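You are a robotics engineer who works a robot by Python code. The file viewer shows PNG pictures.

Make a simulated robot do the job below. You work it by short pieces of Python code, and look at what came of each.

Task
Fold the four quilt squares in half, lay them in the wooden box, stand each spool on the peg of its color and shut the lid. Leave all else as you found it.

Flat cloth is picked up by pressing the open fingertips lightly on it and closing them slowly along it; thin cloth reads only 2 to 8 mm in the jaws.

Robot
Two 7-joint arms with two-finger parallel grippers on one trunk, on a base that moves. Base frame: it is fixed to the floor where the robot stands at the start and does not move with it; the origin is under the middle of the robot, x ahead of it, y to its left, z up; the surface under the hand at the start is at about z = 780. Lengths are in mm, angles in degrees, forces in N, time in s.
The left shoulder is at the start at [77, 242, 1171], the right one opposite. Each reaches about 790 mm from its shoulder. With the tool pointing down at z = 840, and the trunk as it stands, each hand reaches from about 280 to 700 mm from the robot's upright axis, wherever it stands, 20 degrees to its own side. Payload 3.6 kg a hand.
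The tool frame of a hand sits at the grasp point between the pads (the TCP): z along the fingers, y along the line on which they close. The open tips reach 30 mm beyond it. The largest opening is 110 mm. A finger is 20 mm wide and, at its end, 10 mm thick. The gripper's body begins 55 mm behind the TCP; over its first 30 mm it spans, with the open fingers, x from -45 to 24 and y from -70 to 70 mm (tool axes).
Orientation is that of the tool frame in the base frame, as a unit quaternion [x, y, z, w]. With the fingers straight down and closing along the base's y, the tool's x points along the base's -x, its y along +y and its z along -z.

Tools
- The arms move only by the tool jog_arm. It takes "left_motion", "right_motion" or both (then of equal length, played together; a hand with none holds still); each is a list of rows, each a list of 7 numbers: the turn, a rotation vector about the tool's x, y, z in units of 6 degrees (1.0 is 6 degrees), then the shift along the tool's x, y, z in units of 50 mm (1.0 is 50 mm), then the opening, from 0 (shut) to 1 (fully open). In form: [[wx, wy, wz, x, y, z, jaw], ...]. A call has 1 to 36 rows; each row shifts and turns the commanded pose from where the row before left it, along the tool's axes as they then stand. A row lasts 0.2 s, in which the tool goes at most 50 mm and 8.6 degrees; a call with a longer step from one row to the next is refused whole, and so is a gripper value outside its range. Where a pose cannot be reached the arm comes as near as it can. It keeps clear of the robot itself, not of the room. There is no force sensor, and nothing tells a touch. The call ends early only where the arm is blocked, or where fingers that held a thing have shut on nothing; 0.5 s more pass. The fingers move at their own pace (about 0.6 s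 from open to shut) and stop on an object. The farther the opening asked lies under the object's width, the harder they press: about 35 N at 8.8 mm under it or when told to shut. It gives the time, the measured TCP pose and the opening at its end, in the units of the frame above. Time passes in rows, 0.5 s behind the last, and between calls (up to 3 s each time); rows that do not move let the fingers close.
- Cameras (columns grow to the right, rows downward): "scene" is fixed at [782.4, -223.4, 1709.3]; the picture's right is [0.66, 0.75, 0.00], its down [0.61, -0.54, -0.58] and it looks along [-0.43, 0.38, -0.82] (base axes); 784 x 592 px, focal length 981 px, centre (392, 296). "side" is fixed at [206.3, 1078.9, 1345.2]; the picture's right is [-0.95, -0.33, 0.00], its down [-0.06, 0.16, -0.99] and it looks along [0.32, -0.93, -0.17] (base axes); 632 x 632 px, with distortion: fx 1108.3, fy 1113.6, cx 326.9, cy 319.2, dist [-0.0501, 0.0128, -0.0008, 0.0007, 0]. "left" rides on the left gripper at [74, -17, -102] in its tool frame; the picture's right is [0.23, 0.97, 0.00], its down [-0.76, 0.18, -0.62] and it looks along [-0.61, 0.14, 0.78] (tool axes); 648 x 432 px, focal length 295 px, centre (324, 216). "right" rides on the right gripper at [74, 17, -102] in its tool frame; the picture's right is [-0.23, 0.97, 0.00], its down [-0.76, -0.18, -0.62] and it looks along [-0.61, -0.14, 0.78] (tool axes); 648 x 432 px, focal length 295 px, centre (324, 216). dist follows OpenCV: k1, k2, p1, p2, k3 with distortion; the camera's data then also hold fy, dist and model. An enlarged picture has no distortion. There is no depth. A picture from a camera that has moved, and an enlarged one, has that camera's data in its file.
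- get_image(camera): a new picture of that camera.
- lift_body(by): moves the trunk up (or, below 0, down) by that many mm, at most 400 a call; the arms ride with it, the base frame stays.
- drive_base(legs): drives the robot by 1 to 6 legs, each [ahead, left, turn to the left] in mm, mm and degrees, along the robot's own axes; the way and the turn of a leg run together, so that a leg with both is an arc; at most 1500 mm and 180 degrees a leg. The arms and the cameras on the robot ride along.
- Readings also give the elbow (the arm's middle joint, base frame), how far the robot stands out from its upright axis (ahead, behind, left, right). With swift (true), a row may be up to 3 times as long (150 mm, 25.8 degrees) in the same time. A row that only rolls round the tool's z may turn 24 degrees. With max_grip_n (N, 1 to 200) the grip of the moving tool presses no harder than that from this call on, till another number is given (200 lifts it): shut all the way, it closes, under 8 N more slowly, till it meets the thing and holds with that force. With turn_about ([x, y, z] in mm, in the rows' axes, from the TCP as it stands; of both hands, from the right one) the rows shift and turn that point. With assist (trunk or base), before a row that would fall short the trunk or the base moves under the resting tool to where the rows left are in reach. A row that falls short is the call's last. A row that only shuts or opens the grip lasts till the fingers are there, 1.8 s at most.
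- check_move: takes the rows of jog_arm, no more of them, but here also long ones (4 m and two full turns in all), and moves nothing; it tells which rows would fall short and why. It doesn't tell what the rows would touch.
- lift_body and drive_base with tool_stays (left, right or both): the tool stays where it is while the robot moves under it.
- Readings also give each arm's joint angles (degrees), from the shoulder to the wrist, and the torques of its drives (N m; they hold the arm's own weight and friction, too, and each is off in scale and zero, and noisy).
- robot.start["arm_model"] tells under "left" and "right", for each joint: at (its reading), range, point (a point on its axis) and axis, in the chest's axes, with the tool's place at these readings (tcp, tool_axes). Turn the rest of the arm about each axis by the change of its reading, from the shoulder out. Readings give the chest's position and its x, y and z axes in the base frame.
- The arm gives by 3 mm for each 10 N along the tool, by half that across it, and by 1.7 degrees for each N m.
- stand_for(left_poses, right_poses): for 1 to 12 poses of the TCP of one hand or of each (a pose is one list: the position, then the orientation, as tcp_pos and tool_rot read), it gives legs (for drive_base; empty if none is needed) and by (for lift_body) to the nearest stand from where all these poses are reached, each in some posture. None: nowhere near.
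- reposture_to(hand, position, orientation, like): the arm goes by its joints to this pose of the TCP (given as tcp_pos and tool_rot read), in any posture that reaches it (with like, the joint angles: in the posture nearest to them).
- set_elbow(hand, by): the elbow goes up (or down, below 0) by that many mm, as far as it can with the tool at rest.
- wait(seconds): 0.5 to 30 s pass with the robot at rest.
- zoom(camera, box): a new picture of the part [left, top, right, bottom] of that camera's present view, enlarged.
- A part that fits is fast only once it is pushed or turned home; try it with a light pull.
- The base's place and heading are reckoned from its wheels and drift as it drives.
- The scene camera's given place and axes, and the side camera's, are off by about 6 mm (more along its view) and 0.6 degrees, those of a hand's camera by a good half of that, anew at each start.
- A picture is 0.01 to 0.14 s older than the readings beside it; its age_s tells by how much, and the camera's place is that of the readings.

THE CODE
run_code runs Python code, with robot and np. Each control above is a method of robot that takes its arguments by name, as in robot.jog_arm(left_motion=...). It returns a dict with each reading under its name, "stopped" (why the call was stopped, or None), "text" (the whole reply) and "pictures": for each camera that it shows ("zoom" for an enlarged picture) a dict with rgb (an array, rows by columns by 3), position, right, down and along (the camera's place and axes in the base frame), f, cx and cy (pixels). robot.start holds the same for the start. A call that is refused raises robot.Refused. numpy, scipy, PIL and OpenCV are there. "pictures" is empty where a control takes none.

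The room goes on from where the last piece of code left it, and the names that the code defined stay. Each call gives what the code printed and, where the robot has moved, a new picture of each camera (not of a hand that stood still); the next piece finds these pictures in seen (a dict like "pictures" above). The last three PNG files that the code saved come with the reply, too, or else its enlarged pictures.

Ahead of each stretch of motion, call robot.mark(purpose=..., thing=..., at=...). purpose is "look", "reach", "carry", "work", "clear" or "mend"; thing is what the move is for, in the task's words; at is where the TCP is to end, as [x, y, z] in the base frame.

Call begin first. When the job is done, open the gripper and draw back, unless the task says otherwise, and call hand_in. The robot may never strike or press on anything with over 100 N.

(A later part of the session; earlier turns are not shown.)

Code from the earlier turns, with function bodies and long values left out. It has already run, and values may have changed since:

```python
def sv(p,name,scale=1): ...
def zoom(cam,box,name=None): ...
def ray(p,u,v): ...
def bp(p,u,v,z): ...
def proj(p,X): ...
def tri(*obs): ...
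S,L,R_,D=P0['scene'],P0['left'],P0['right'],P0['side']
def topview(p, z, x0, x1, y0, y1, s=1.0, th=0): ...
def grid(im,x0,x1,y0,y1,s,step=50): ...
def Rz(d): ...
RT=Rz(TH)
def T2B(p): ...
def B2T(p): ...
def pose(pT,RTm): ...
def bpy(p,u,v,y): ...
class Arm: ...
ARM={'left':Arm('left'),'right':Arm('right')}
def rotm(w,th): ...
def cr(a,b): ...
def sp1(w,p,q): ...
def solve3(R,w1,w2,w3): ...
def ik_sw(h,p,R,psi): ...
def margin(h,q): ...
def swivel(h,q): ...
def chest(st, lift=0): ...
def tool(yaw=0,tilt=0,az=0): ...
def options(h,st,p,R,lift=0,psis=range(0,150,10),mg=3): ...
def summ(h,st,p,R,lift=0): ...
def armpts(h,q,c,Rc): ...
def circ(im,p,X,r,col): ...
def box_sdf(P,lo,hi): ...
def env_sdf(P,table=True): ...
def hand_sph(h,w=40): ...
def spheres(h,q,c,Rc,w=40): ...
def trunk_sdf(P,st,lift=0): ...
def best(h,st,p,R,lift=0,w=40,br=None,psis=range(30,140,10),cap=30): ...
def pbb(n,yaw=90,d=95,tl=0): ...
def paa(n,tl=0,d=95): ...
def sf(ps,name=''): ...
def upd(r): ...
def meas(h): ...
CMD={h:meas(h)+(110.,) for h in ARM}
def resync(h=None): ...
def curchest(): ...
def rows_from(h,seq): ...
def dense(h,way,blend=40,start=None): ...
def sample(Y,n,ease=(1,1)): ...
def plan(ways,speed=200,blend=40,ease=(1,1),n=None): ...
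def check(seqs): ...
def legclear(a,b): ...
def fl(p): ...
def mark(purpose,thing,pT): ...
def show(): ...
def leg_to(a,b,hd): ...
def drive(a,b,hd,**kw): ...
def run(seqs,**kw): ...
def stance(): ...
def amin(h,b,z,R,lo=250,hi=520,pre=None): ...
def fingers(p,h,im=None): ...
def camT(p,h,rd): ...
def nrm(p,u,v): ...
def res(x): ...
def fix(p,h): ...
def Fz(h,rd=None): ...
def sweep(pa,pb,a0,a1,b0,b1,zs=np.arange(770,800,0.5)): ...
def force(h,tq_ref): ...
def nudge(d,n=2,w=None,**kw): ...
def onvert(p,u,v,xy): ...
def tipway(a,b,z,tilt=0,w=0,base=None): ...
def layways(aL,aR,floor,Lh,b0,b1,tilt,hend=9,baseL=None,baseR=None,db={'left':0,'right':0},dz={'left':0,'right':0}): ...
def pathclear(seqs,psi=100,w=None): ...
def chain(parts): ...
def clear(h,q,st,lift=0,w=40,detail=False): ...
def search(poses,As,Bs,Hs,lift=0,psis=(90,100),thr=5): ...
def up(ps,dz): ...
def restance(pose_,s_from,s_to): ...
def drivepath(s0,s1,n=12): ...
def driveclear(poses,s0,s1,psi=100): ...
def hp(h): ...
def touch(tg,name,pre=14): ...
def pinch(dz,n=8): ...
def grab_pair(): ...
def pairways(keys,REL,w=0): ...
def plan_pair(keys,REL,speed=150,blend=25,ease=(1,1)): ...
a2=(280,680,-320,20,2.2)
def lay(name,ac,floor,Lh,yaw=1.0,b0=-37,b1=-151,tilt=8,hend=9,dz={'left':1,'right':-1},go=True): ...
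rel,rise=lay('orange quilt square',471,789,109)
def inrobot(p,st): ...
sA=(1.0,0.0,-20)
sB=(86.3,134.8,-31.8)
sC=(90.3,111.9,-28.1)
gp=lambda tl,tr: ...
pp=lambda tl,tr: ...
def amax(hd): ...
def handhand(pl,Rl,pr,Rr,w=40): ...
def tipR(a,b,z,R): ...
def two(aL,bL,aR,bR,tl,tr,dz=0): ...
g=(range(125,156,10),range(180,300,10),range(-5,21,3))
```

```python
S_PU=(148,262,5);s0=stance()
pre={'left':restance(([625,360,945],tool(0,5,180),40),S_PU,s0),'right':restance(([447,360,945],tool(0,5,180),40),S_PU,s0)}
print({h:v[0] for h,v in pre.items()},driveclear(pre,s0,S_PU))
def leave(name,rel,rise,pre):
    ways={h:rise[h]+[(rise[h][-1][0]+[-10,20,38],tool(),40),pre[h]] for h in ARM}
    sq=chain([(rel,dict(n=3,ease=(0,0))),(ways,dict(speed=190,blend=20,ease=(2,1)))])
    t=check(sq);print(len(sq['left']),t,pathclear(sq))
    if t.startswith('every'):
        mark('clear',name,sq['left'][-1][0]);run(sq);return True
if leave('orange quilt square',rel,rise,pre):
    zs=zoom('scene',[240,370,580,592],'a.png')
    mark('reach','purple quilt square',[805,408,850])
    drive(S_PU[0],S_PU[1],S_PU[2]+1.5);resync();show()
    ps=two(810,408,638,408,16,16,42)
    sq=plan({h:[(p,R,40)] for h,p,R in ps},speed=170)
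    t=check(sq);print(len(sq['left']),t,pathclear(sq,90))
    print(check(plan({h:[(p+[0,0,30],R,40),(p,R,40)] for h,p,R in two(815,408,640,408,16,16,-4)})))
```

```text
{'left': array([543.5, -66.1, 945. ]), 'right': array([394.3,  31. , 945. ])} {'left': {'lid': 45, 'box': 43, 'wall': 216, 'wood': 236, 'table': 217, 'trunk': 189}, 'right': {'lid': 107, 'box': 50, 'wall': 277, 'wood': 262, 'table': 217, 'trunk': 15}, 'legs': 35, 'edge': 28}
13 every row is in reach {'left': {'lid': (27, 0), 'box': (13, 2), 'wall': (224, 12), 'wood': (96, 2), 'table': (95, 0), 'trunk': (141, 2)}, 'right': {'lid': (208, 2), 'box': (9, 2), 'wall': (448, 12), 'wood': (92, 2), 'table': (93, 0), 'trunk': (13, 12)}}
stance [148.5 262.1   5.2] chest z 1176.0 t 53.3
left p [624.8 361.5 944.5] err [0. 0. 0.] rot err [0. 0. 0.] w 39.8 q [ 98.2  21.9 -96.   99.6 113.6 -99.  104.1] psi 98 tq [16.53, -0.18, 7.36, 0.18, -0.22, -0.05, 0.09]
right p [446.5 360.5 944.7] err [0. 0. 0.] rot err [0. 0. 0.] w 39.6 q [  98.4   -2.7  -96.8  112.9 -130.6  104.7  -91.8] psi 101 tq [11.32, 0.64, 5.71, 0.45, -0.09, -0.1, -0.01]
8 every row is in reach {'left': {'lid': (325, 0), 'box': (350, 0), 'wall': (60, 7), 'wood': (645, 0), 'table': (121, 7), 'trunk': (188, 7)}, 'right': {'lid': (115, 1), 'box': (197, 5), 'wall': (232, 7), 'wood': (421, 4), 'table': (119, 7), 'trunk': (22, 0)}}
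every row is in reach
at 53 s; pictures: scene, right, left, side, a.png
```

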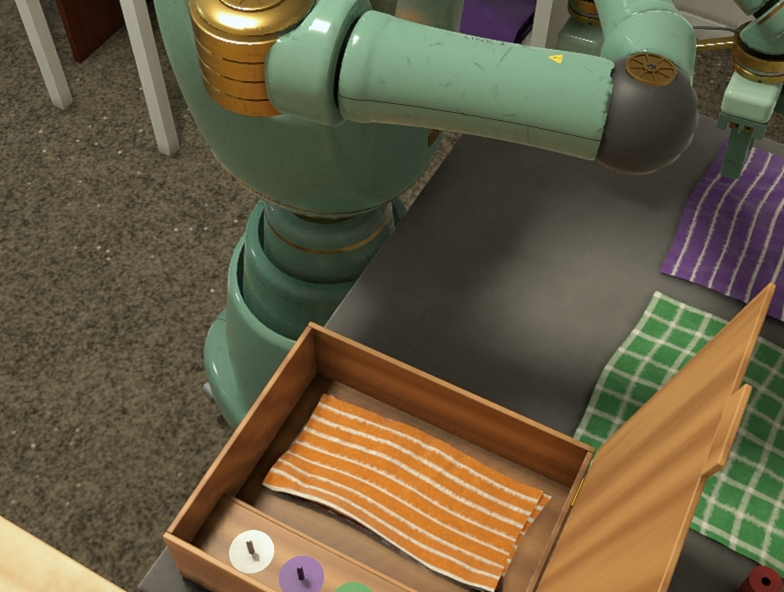

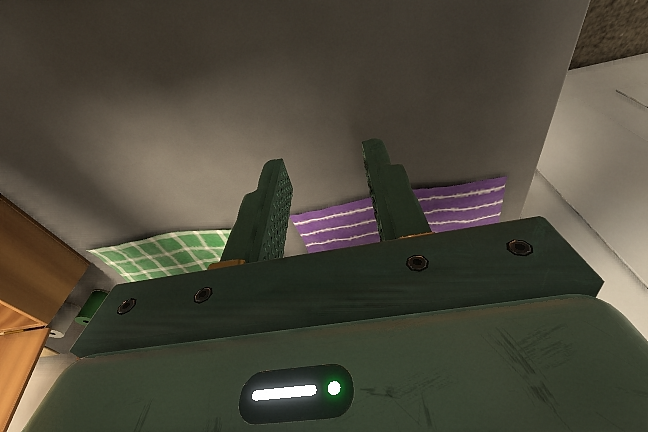

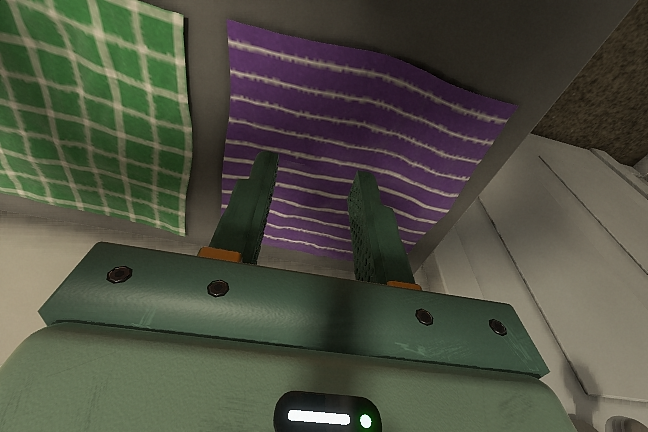

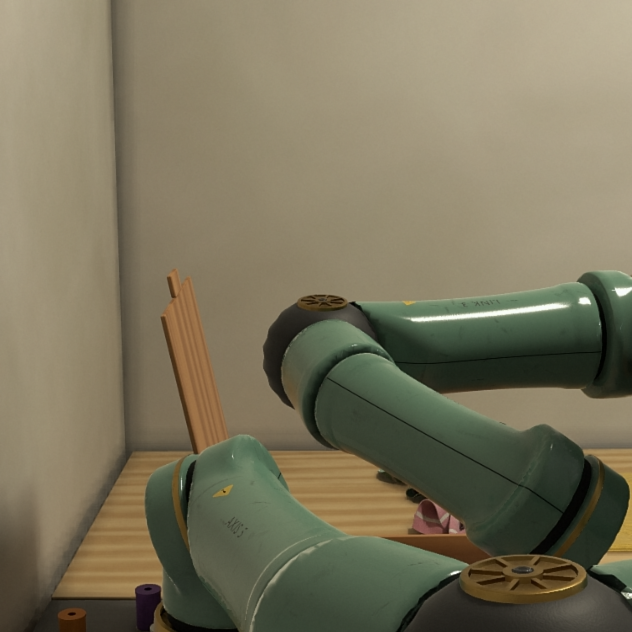

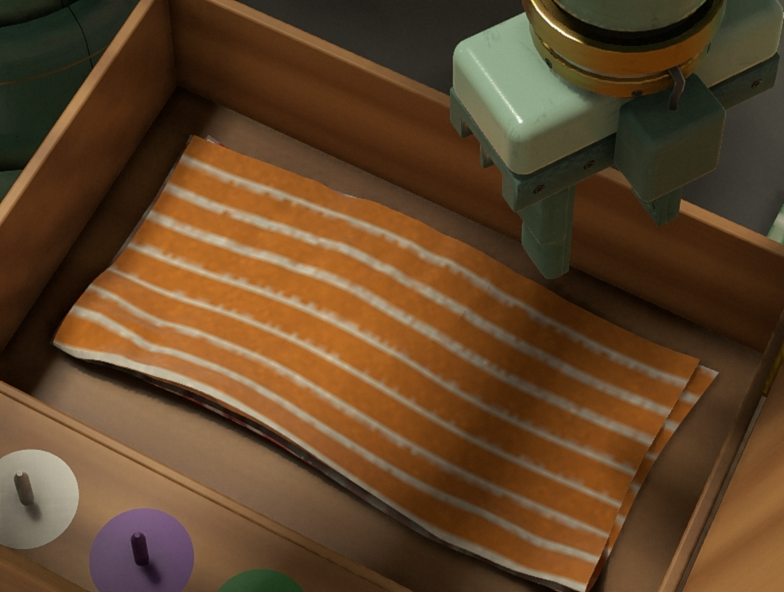

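```python
l9=fix(seen['left'],'left');r9=fix(seen['right'],'right')
print([B2T(bp(l9,u,v,781.5)) for u,v in [(228,20),(517,106),(222,190),(415,256),(340,260)]],[B2T(bp(r9,u,v,779)) for u,v in [(290,215),(506,176)]])
mark('reach','purple quilt square',ps[0][1]);run(sq);show()
r10,l10=hp('right'),hp('left')
args=(570,920,230,590,2.2)
sv(np.hstack([grid(topview(p,z,*args,th=20),*args) for p,z in ((r10,779),(l10,781.5))]),'a.png')
sv(grid(topview(l9,781.5,*args,th=20),*args),'b.png')
```

```text
[array([599.7, 282.4, 781.5]), array([603.1, 532.3, 781.5]), array([768.5, 279. , 781.5]), array([819.5, 540. , 781.5]), array([855.9, 442.8, 781.5])] [array([597.1, 286.3, 779. ]), array([597.6, 535.7, 779. ])]
stance [148.9 261.4   5.2] chest z 1175.2 t 55.4
left p [802.  407.6 853.9] err [ 0.2 -0.4  0.1] rot err [ 0.   0.  -0.2] w 39.8 q [ 84.4   8.  -88.9  48.6  91.9 -79.2  61.4] psi 88 tq [19.81, 0.0, 5.21, 1.16, -0.37, 0.21, 0.04]
right p [629.9 407.1 851.2] err [ 0.2 -0.9 -0.6] rot err [-0.2  0.2  0.1] w 39.6 q [  90.9   -9.6 -106.8   71.3 -134.8   86.9 -112.9] psi 105 tq [14.75, -0.01, 5.0, 0.56, -0.34, -0.29, 0.02]
at 55 s; pictures: scene, right, left, side, a.png, b.png
```

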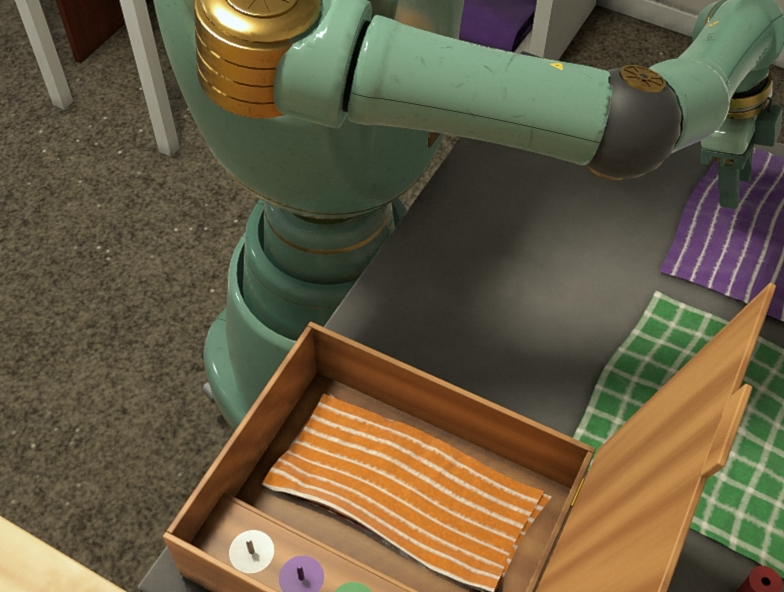

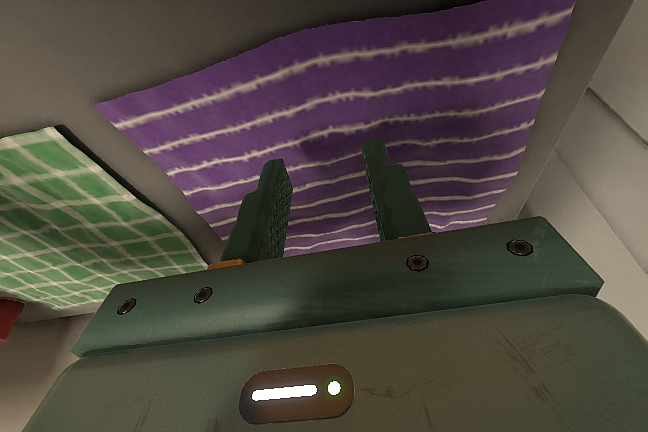

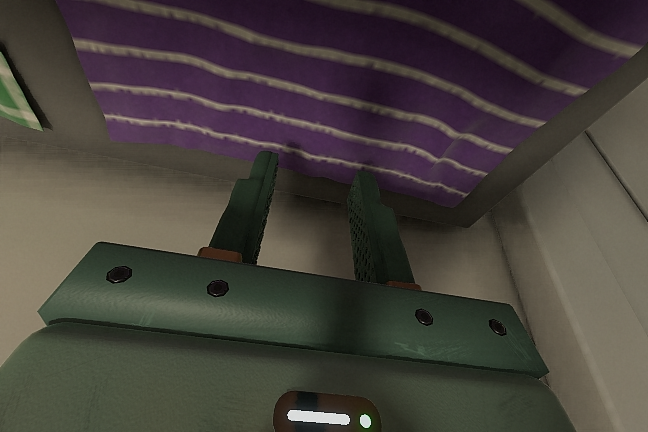

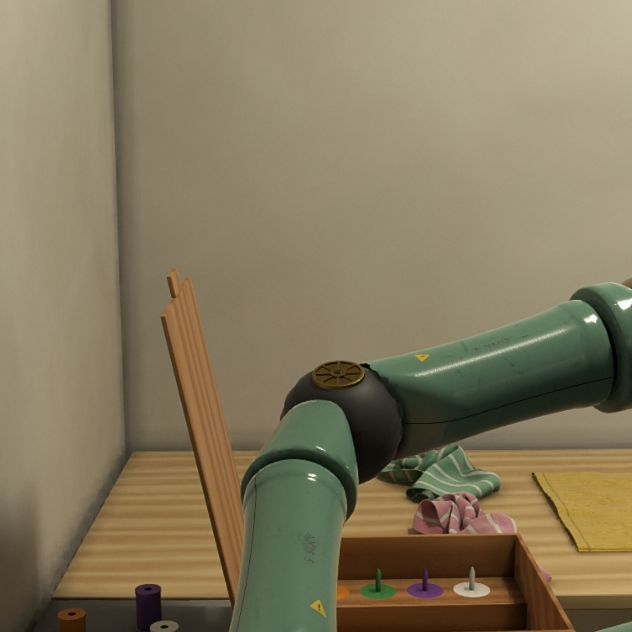

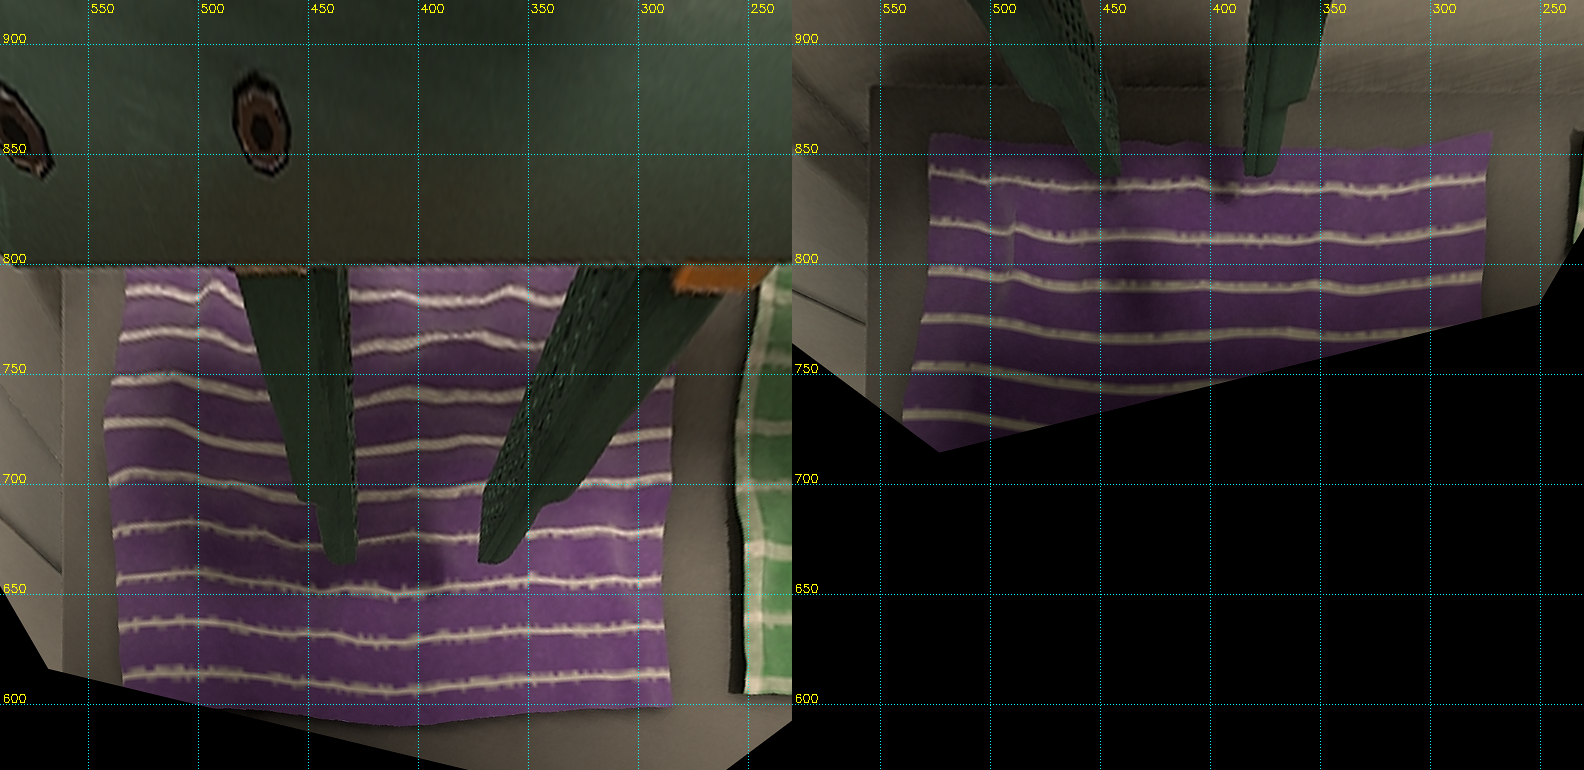

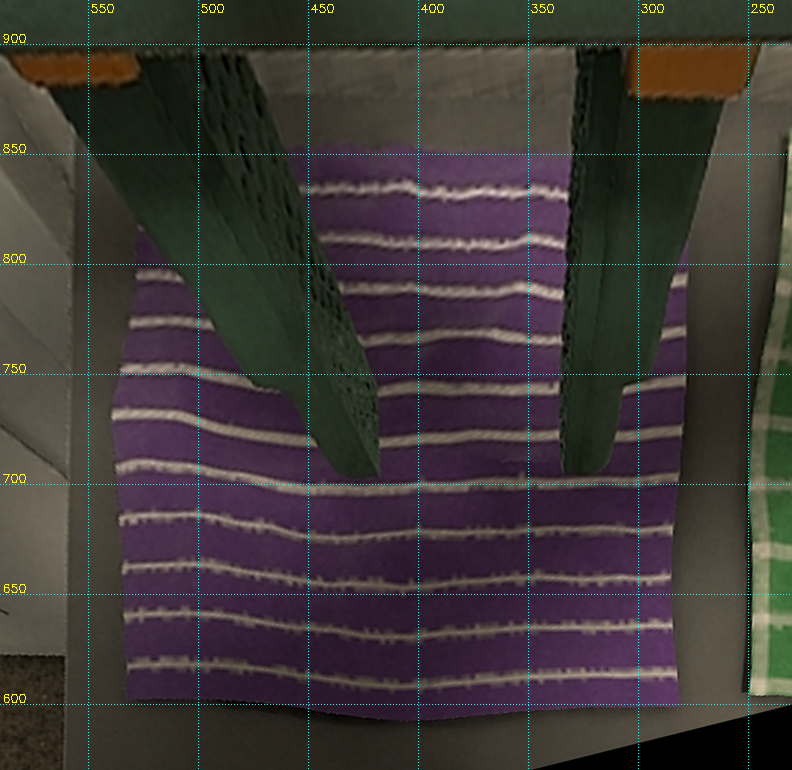

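```python
RP=Rz(-2)@tool(0,16,180)
e=touch({'left':([812-8.3,401.8,810.2],RP),'right':([635-8.3,411.8,807.5],RP)},'purple quilt square');print(e)
if e and all(1.2<v<6 for v in e.values()):
    mark('work','purple quilt square',CMD['left'][0]);pinch({h:v-2.5 for h,v in e.items()});show()
```

```text
stance [147.9 261.2   5.2] chest z 1175.6 t 56.8
left p [804.3 401.3 813.2] err [ 0.6 -0.5  3. ] rot err [-0.1 -0.   0.1] w 39.8 q [ 80.2   3.  -88.2  38.3  89.1 -73.   52.9] psi 86 tq [16.45, -1.12, 3.72, 1.11, -0.23, 0.24, -0.08]
right p [626.6 411.  808.4] err [-0.1 -0.8  0.9] rot err [-0.2  0.1  0.3] w 39.6 q [  85.5  -12.2 -109.2   65.2 -136.6   83.2 -110.6] psi 104 tq [12.55, -0.82, 3.85, 1.25, 0.07, 0.01, 0.0]
{'left': np.float64(3.000000000002842), 'right': np.float64(0.8999999999998636)}
at 57 s; pictures: scene, right, left, side
```

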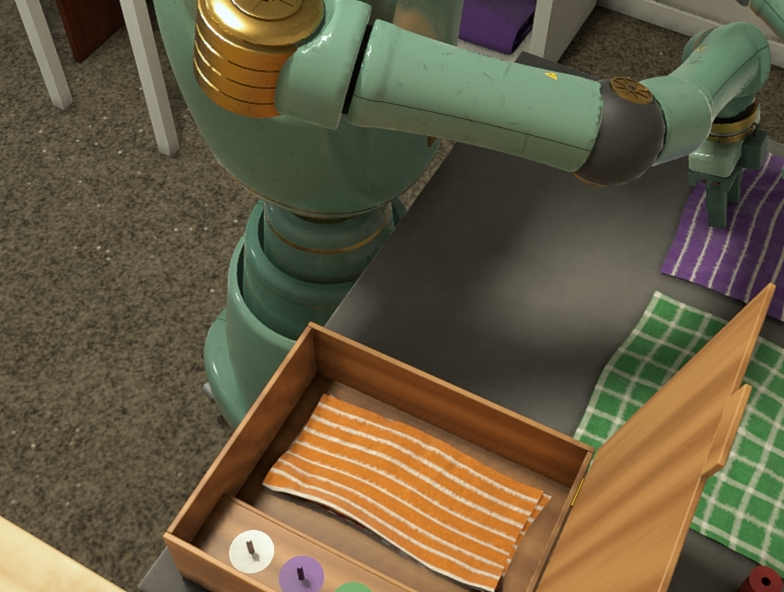

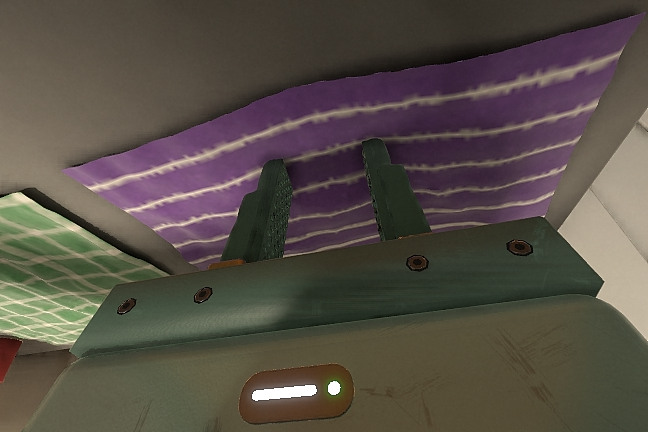

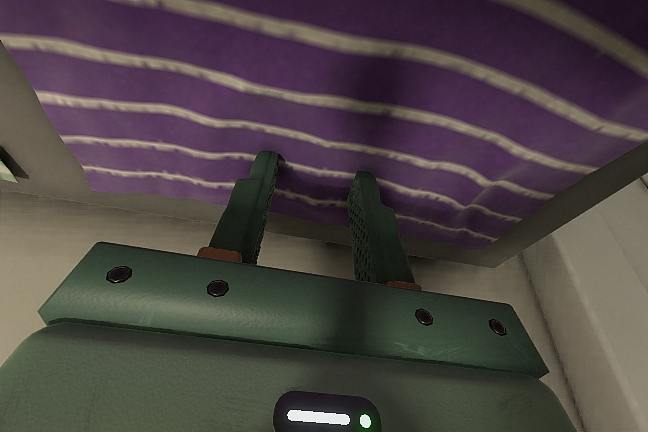

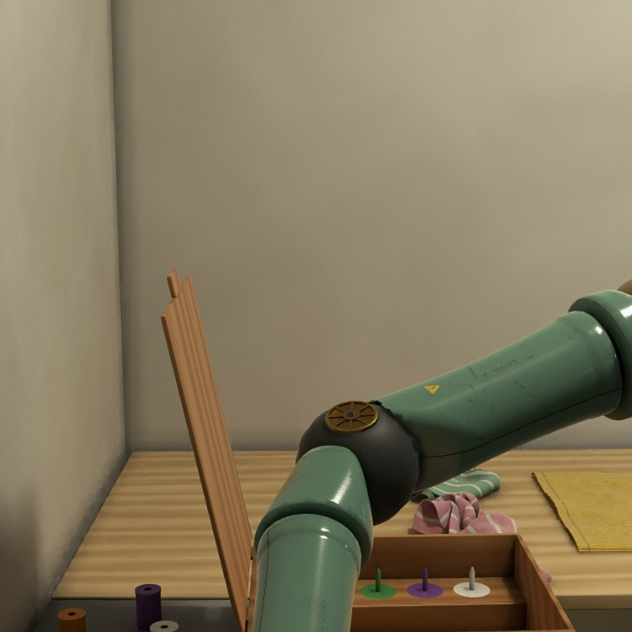

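```python
mark('work','purple quilt square',CMD['left'][0]);pinch({'left':0.5,'right':-1.8});show()
r11,l11=hp('right'),hp('left')
sv(np.hstack([grid(topview(p,z,*args,th=20),*args) for p,z in ((r11,777.5),(l11,781.5))]),'a.png')
```

```text
stance [148.  261.3   5.2] chest z 1175.4 t 60.0
left p [803.8 401.3 813.2] err [ 0.1 -0.5  2.4] rot err [ 0.1 -0.1 -0.1] w 1.6 q [ 80.2   3.3 -88.2  38.9  88.8 -73.1  53.2] psi 86 tq [17.93, -0.85, 4.01, 0.76, -0.19, 0.15, 0.0]
right p [626.5 411.3 808.3] err [-0.2 -0.5  2.5] rot err [-0.1  0.2  0.1] w 1.6 q [  85.6  -12.3 -109.2   65.1 -136.4   83.1 -110.4] psi 104 tq [11.82, -1.08, 3.22, 0.59, 0.03, -0.13, -0.01]
at 60 s; pictures: scene, right, left, side, a.png
```

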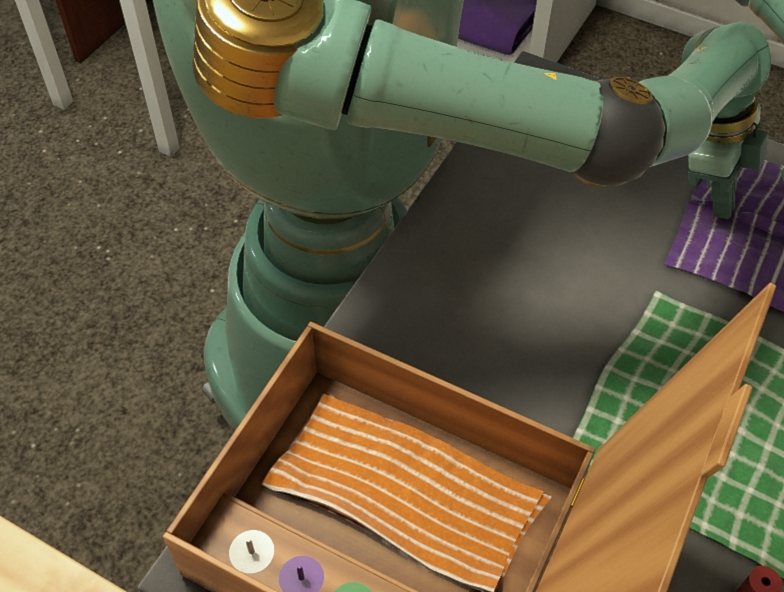

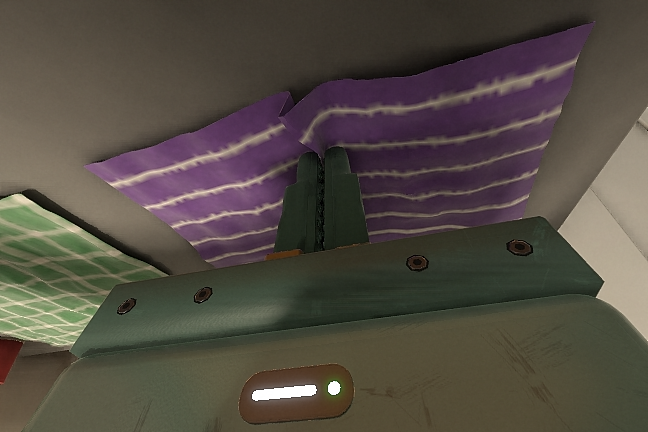

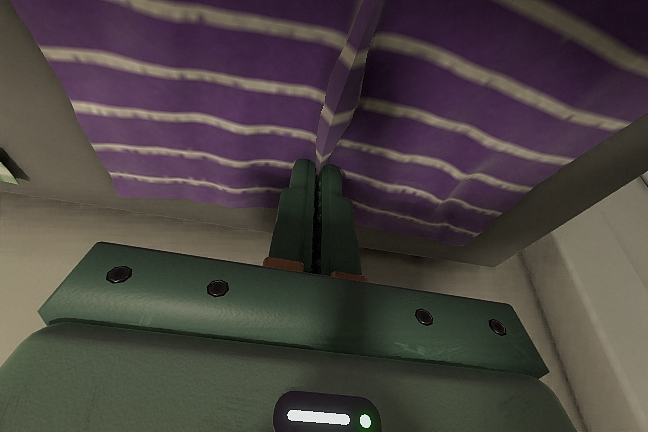

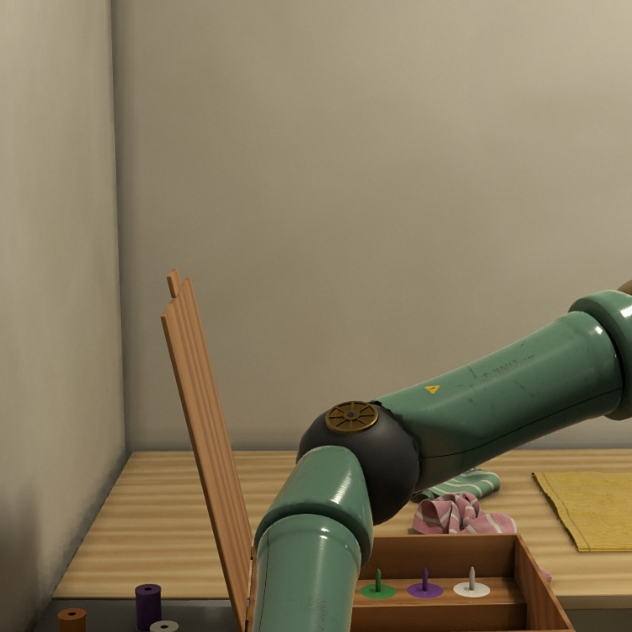

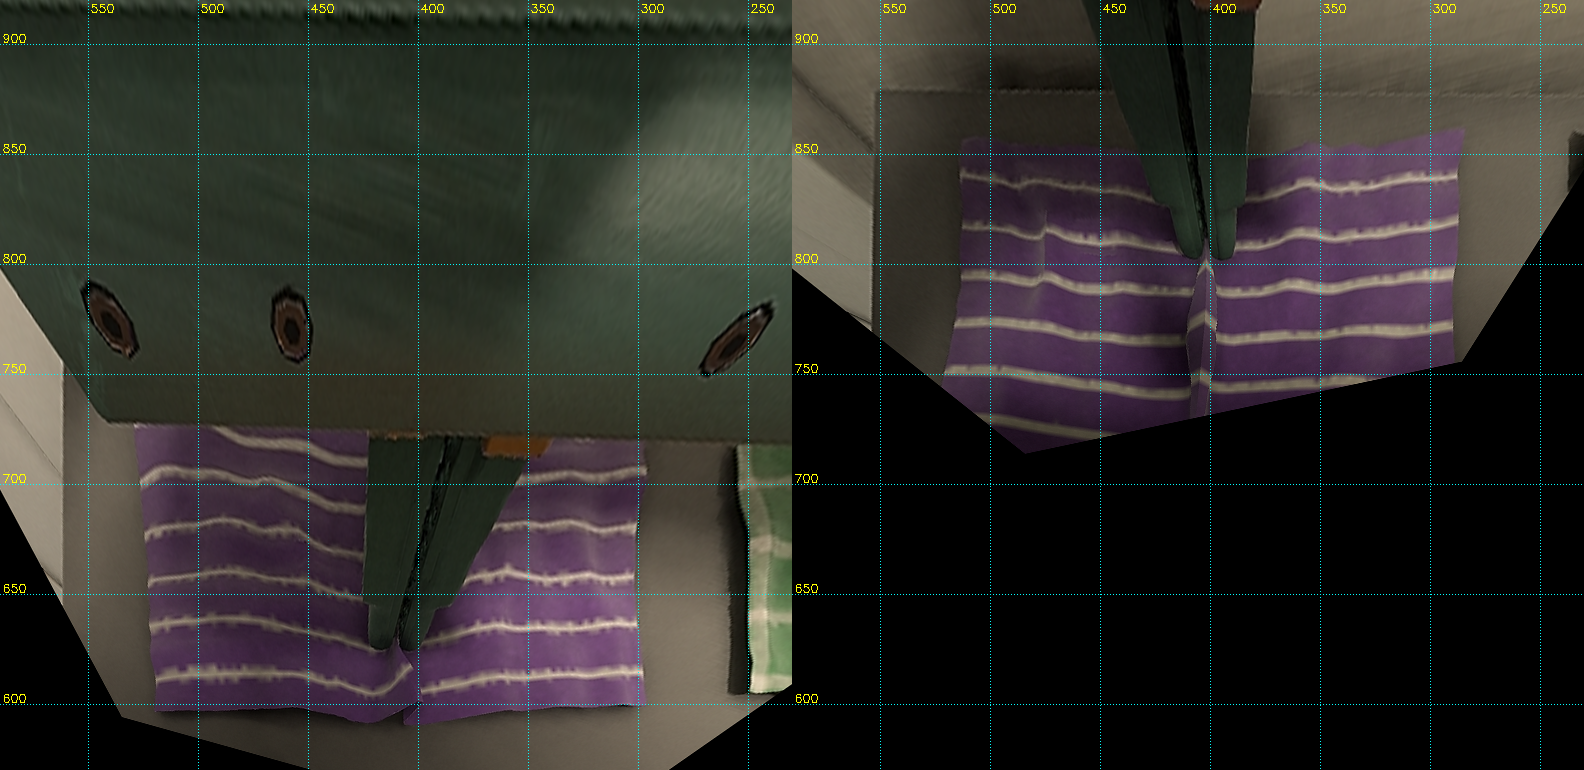

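```python
c,yaw,REL=grab_pair();s0=stance();S_BOX=(72,90,-29)
for tgt in ([476,-20,1035],[484,-25,1035]):
    p,R,_=restance((tgt,np.eye(3),0),S_BOX,s0);y1=np.degrees(np.arctan2(R[1,0],R[0,0]));print(c,yaw,p,y1)
    sq=plan_pair([[*c[:2],c[2]+60,yaw],[c[0]-15,c[1],c[2]+125,yaw+2],[*p,y1]],REL,speed=170)
    t=check(sq);print(len(sq['left']),t,driveclear({h:sq[h][-1] for h in ARM},s0,S_BOX))
    if t.startswith('every'):break
if t.startswith('every'):
    mark('work','purple quilt square',sq['left'][-1][0]);run(sq)
    mark('carry','purple quilt square',[565,-20,1035]);drive(S_BOX[0],S_BOX[1],S_BOX[2]-1.2);resync();show()
    r12,l12=hp('right'),hp('left')
    sv(np.hstack([grid(topview(p,874,*a2,th=20),*a2) for p in (r12,l12)]),'a.png')
```

```text
[715.2 406.8 808.3] -3.233612124887932 [ 543.9  397.4 1035. ] 34.21038851061748
11 every row is in reach {'left': {'lid': 69, 'box': 134, 'wall': 226, 'wood': 333, 'table': 305, 'trunk': 185}, 'right': {'lid': 100, 'box': 129, 'wall': 272, 'wood': 293, 'table': 300, 'trunk': 13}, 'legs': 36, 'edge': 28}
stance [ 73.2  96.6 -29. ] chest z 1176.6 t 65.4
left p [ 564.4  -14.4 1037.9] err [0. 0. 0.] rot err [0. 0. 0.] w 1.6 q [ 115.1   33.2 -100.2  111.9  121.1 -107.7  142.4] psi 105 tq [15.35, 0.9, 7.42, -1.75, -0.92, -0.44, -0.06]
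right p [ 387.9  -14.4 1032.7] err [0. 0. 0.] rot err [0. 0. 0.] w 1.6 q [ 112.8    5.3  -91.7  121.9 -124.5   97.6 -122. ] psi 109 tq [11.09, 1.4, 5.22, -0.45, 0.25, 0.07, 0.0]
at 66 s; pictures: scene, right, left, side, a.png
```

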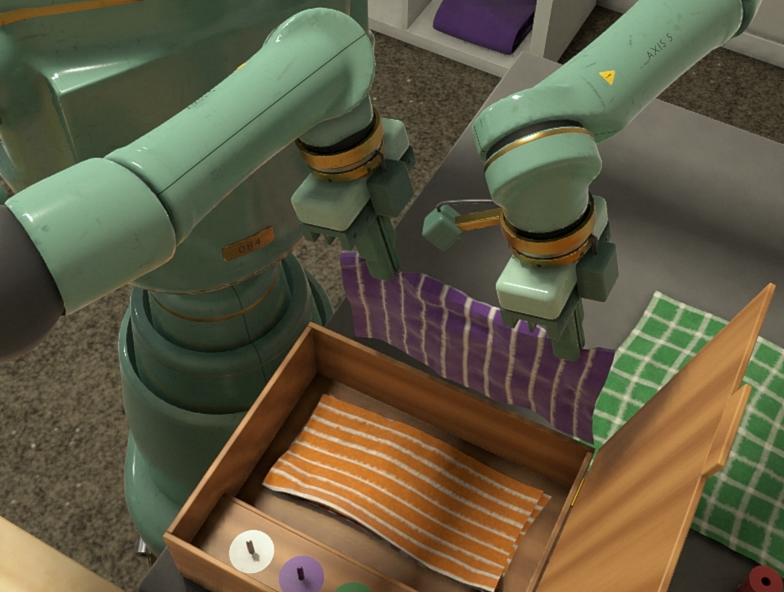

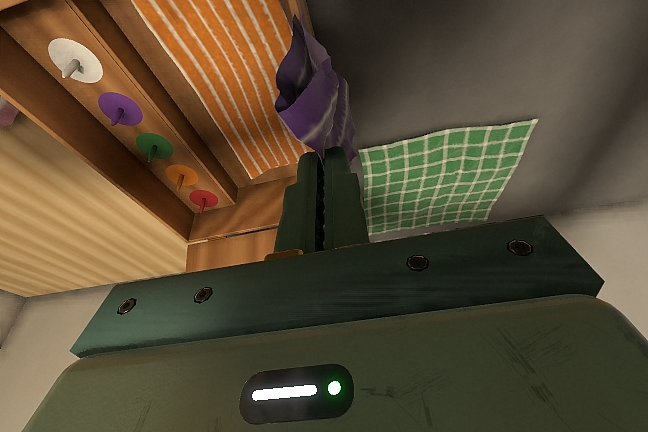

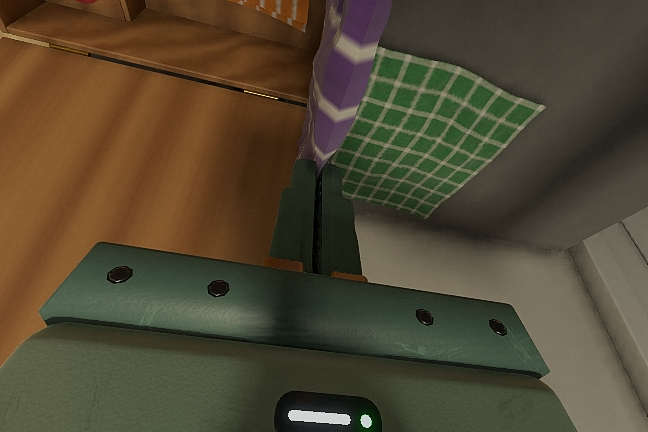

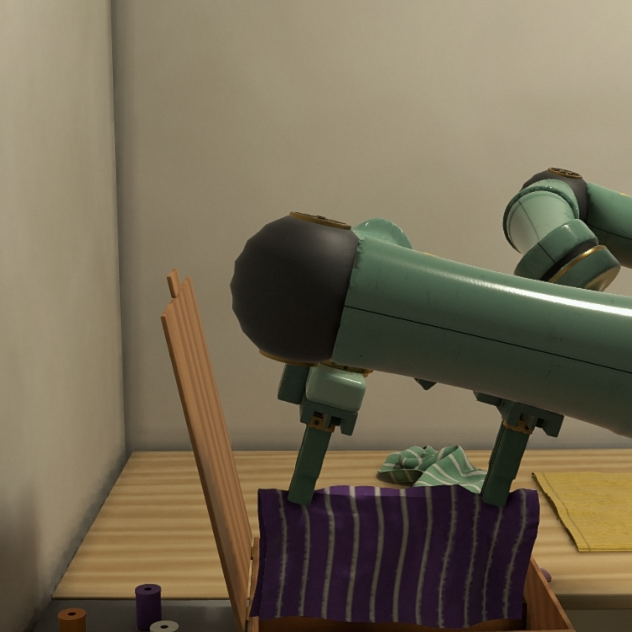

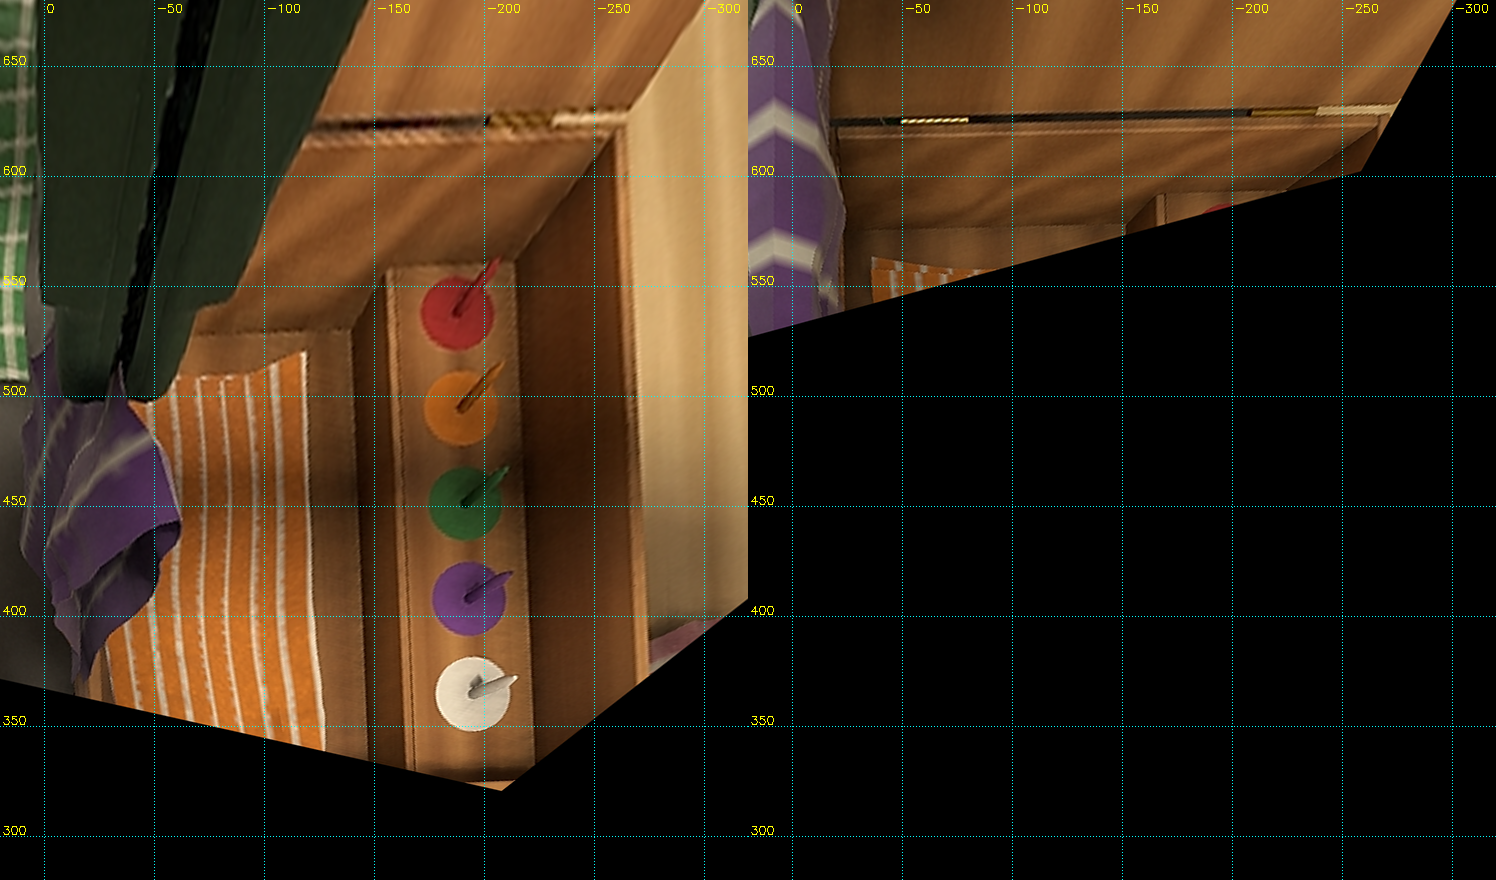

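```python
rel,rise=lay('purple quilt square',463,791,114,b0=-36,b1=-153,hend=12,dz={'left':1.5,'right':-2},go=False)
# plan the next stand, too
S_GR=(148,180,-20);s0=stance()
pre={'left':restance(([615,85,945],tool(0,10,180),40),S_GR,s0),'right':restance(([437,85,945],tool(0,10,180),40),S_GR,s0)}
print({h:v[0] for h,v in pre.items()},driveclear(pre,s0,S_GR))
```

```text
19 every row is in reach {'left': {'lid': (61, 18), 'box': (12, 19), 'wall': (234, 5), 'wood': (93, 19), 'table': (92, 18), 'trunk': (161, 19)}, 'right': {'lid': (234, 18), 'box': (5, 18), 'wall': (475, 0), 'wood': (88, 19), 'table': (89, 18), 'trunk': (13, 0)}}
{'left': array([519.4, -70.6, 945. ]), 'right': array([343.7, -42.6, 945. ])} {'left': {'lid': 48, 'box': 42, 'wall': 187, 'wood': 231, 'table': 215, 'trunk': 183}, 'right': {'lid': 201, 'box': 42, 'wall': 405, 'wood': 254, 'table': 215, 'trunk': 4}, 'legs': 107, 'edge': 28}
at 67 s; pictures: scene, side
```

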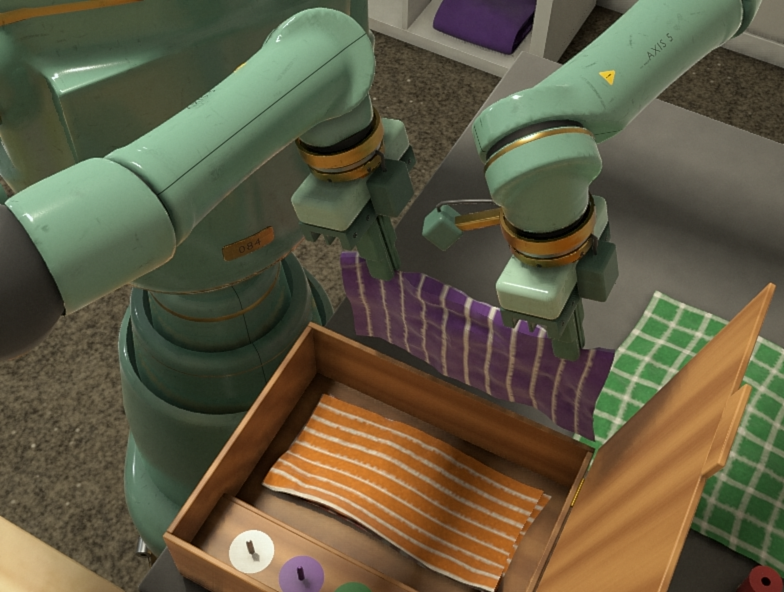

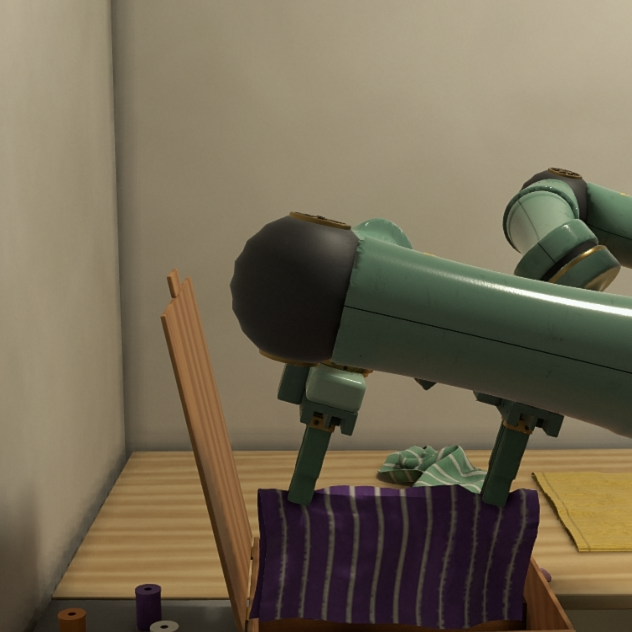

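```python
rel,rise=lay('purple quilt square',466,791,114,b0=-36,b1=-152,hend=13,dz={'left':1.5,'right':-1.5})
```

```text
19 every row is in reach {'left': {'lid': (58, 18), 'box': (13, 19), 'wall': (234, 6), 'wood': (94, 19), 'table': (93, 18), 'trunk': (161, 19)}, 'right': {'lid': (231, 18), 'box': (8, 18), 'wall': (475, 0), 'wood': (90, 19), 'table': (90, 18), 'trunk': (13, 0)}}
stance [ 72.8  96.3 -29. ] chest z 1177.1 t 71.3
left p [ 554.5 -155.   833.7] err [ 0.2 -0.3 -0.3] rot err [-0.   0.2  0.2] w 1.6 q [  88.5   -1.3 -106.4   64.5  102.4  -98.1  131.5] psi 103 tq [17.9, -0.84, 6.11, -0.12, -0.4, -0.32, -0.01]
right p [ 378.1 -158.2  830.7] err [ 0.4 -0.2 -0.3] rot err [-0.   0.2 -0. ] w 1.6 q [  90.5   33.4 -114.3  121.2 -142.8   65.2 -128.4] psi 104 tq [12.36, 0.48, 4.78, 2.48, -0.1, -0.18, 0.05]
at 71 s; pictures: scene, right, left, side
```

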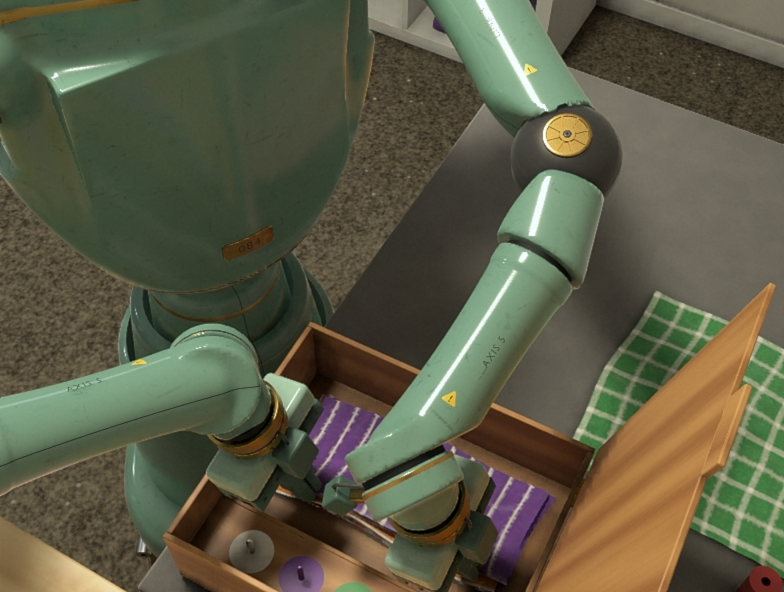

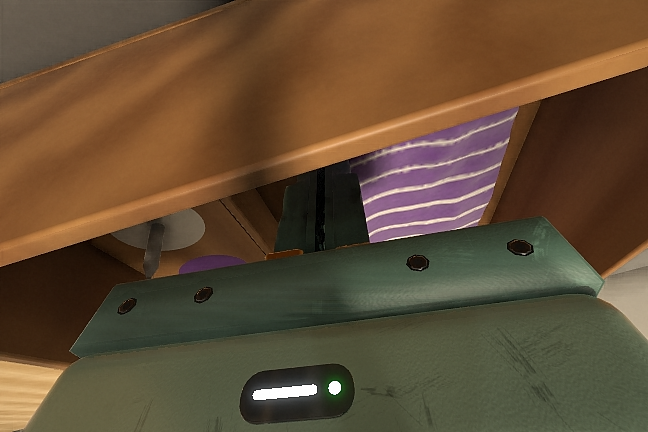

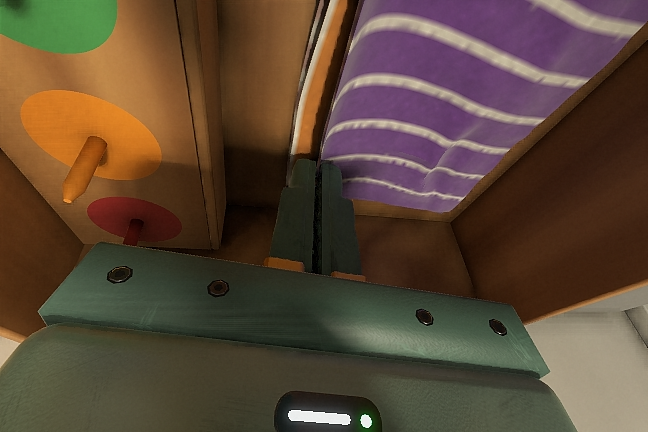

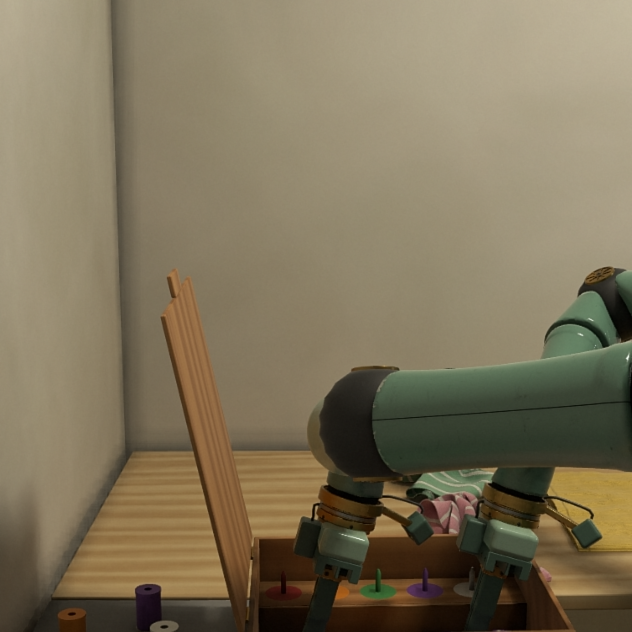

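```python
s0=stance()
pre={'left':restance(([640,120,945],tool(0,10,180),40),S_GR,s0),'right':restance(([463,120,945],tool(0,10,180),40),S_GR,s0)}
print({h:v[0] for h,v in pre.items()},driveclear(pre,s0,S_GR))
def leave(name,rel,rise,pre,Rm=None):
    ways={h:rise[h]+[(rise[h][-1][0]+[0,20,38],tool(0,10,180),40),pre[h]] for h in ARM}
    sq=chain([(rel,dict(n=3,ease=(0,0))),(ways,dict(speed=190,blend=20,ease=(2,1)))])
    t=check(sq);print(len(sq['left']),t,pathclear(sq))
    if t.startswith('every'):
        mark('clear',name,sq['left'][-1][0]);run(sq);return True
if leave('purple quilt square',rel,rise,pre):
    zs=zoom('scene',[240,370,580,592],'a.png')
    mark('reach','green quilt square',[805,120,850])
    drive(S_GR[0],S_GR[1],S_GR[2]+0.4);resync();show()
    l13=hp('left')
    ps=two(808,118,634,126,10,10,42)
    sq=plan({h:[(p,R,40)] for h,p,R in ps},speed=170)
    t=check(sq);pc=pathclear(sq,98);print(len(sq['left']),t,pc)
    t2=check(plan({h:[(p+[0,0,30],R,40),(p,R,40)] for h,p,R in two(815,116,638,128,10,10,-4)}));print(t2)
    if t.startswith('every') and t2.startswith('every') and pc['right']['lid'][0]>20:
        run(sq);show();r14,l14=hp('right'),hp('left');args=(570,920,-60,300,2.2)
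        sv(np.hstack([grid(topview(p,z,*args,th=20),*args) for p,z in ((r14,778),(l14,781.5))]),'b.png')
```

```text
{'left': array([549.2, -40.2, 945. ]), 'right': array([374.4, -12.4, 945. ])} {'left': {'lid': 41, 'box': 42, 'wall': 187, 'wood': 260, 'table': 215, 'trunk': 194}, 'right': {'lid': 185, 'box': 42, 'wall': 388, 'wood': 254, 'table': 215, 'trunk': 16}, 'legs': 107, 'edge': 28}
12 right hand would fall short: row 12 (row 12: the arm would meet the robot's body; short by 8.0 mm and 1.0 degrees; the last pose is in reach with the trunk moved by 50.0 mm; with assist the robot looks for a place from which the rows are in reach) {'left': {'lid': (58, 0), 'box': (13, 2), 'wall': (234, 11), 'wood': (94, 2), 'table': (94, 0), 'trunk': (161, 2)}, 'right': {'lid': (232, 2), 'box': (8, 0), 'wall': (476, 7), 'wood': (90, 2), 'table': (91, 0), 'trunk': (15, 11)}}
at 71 s; pictures: scene, side
```

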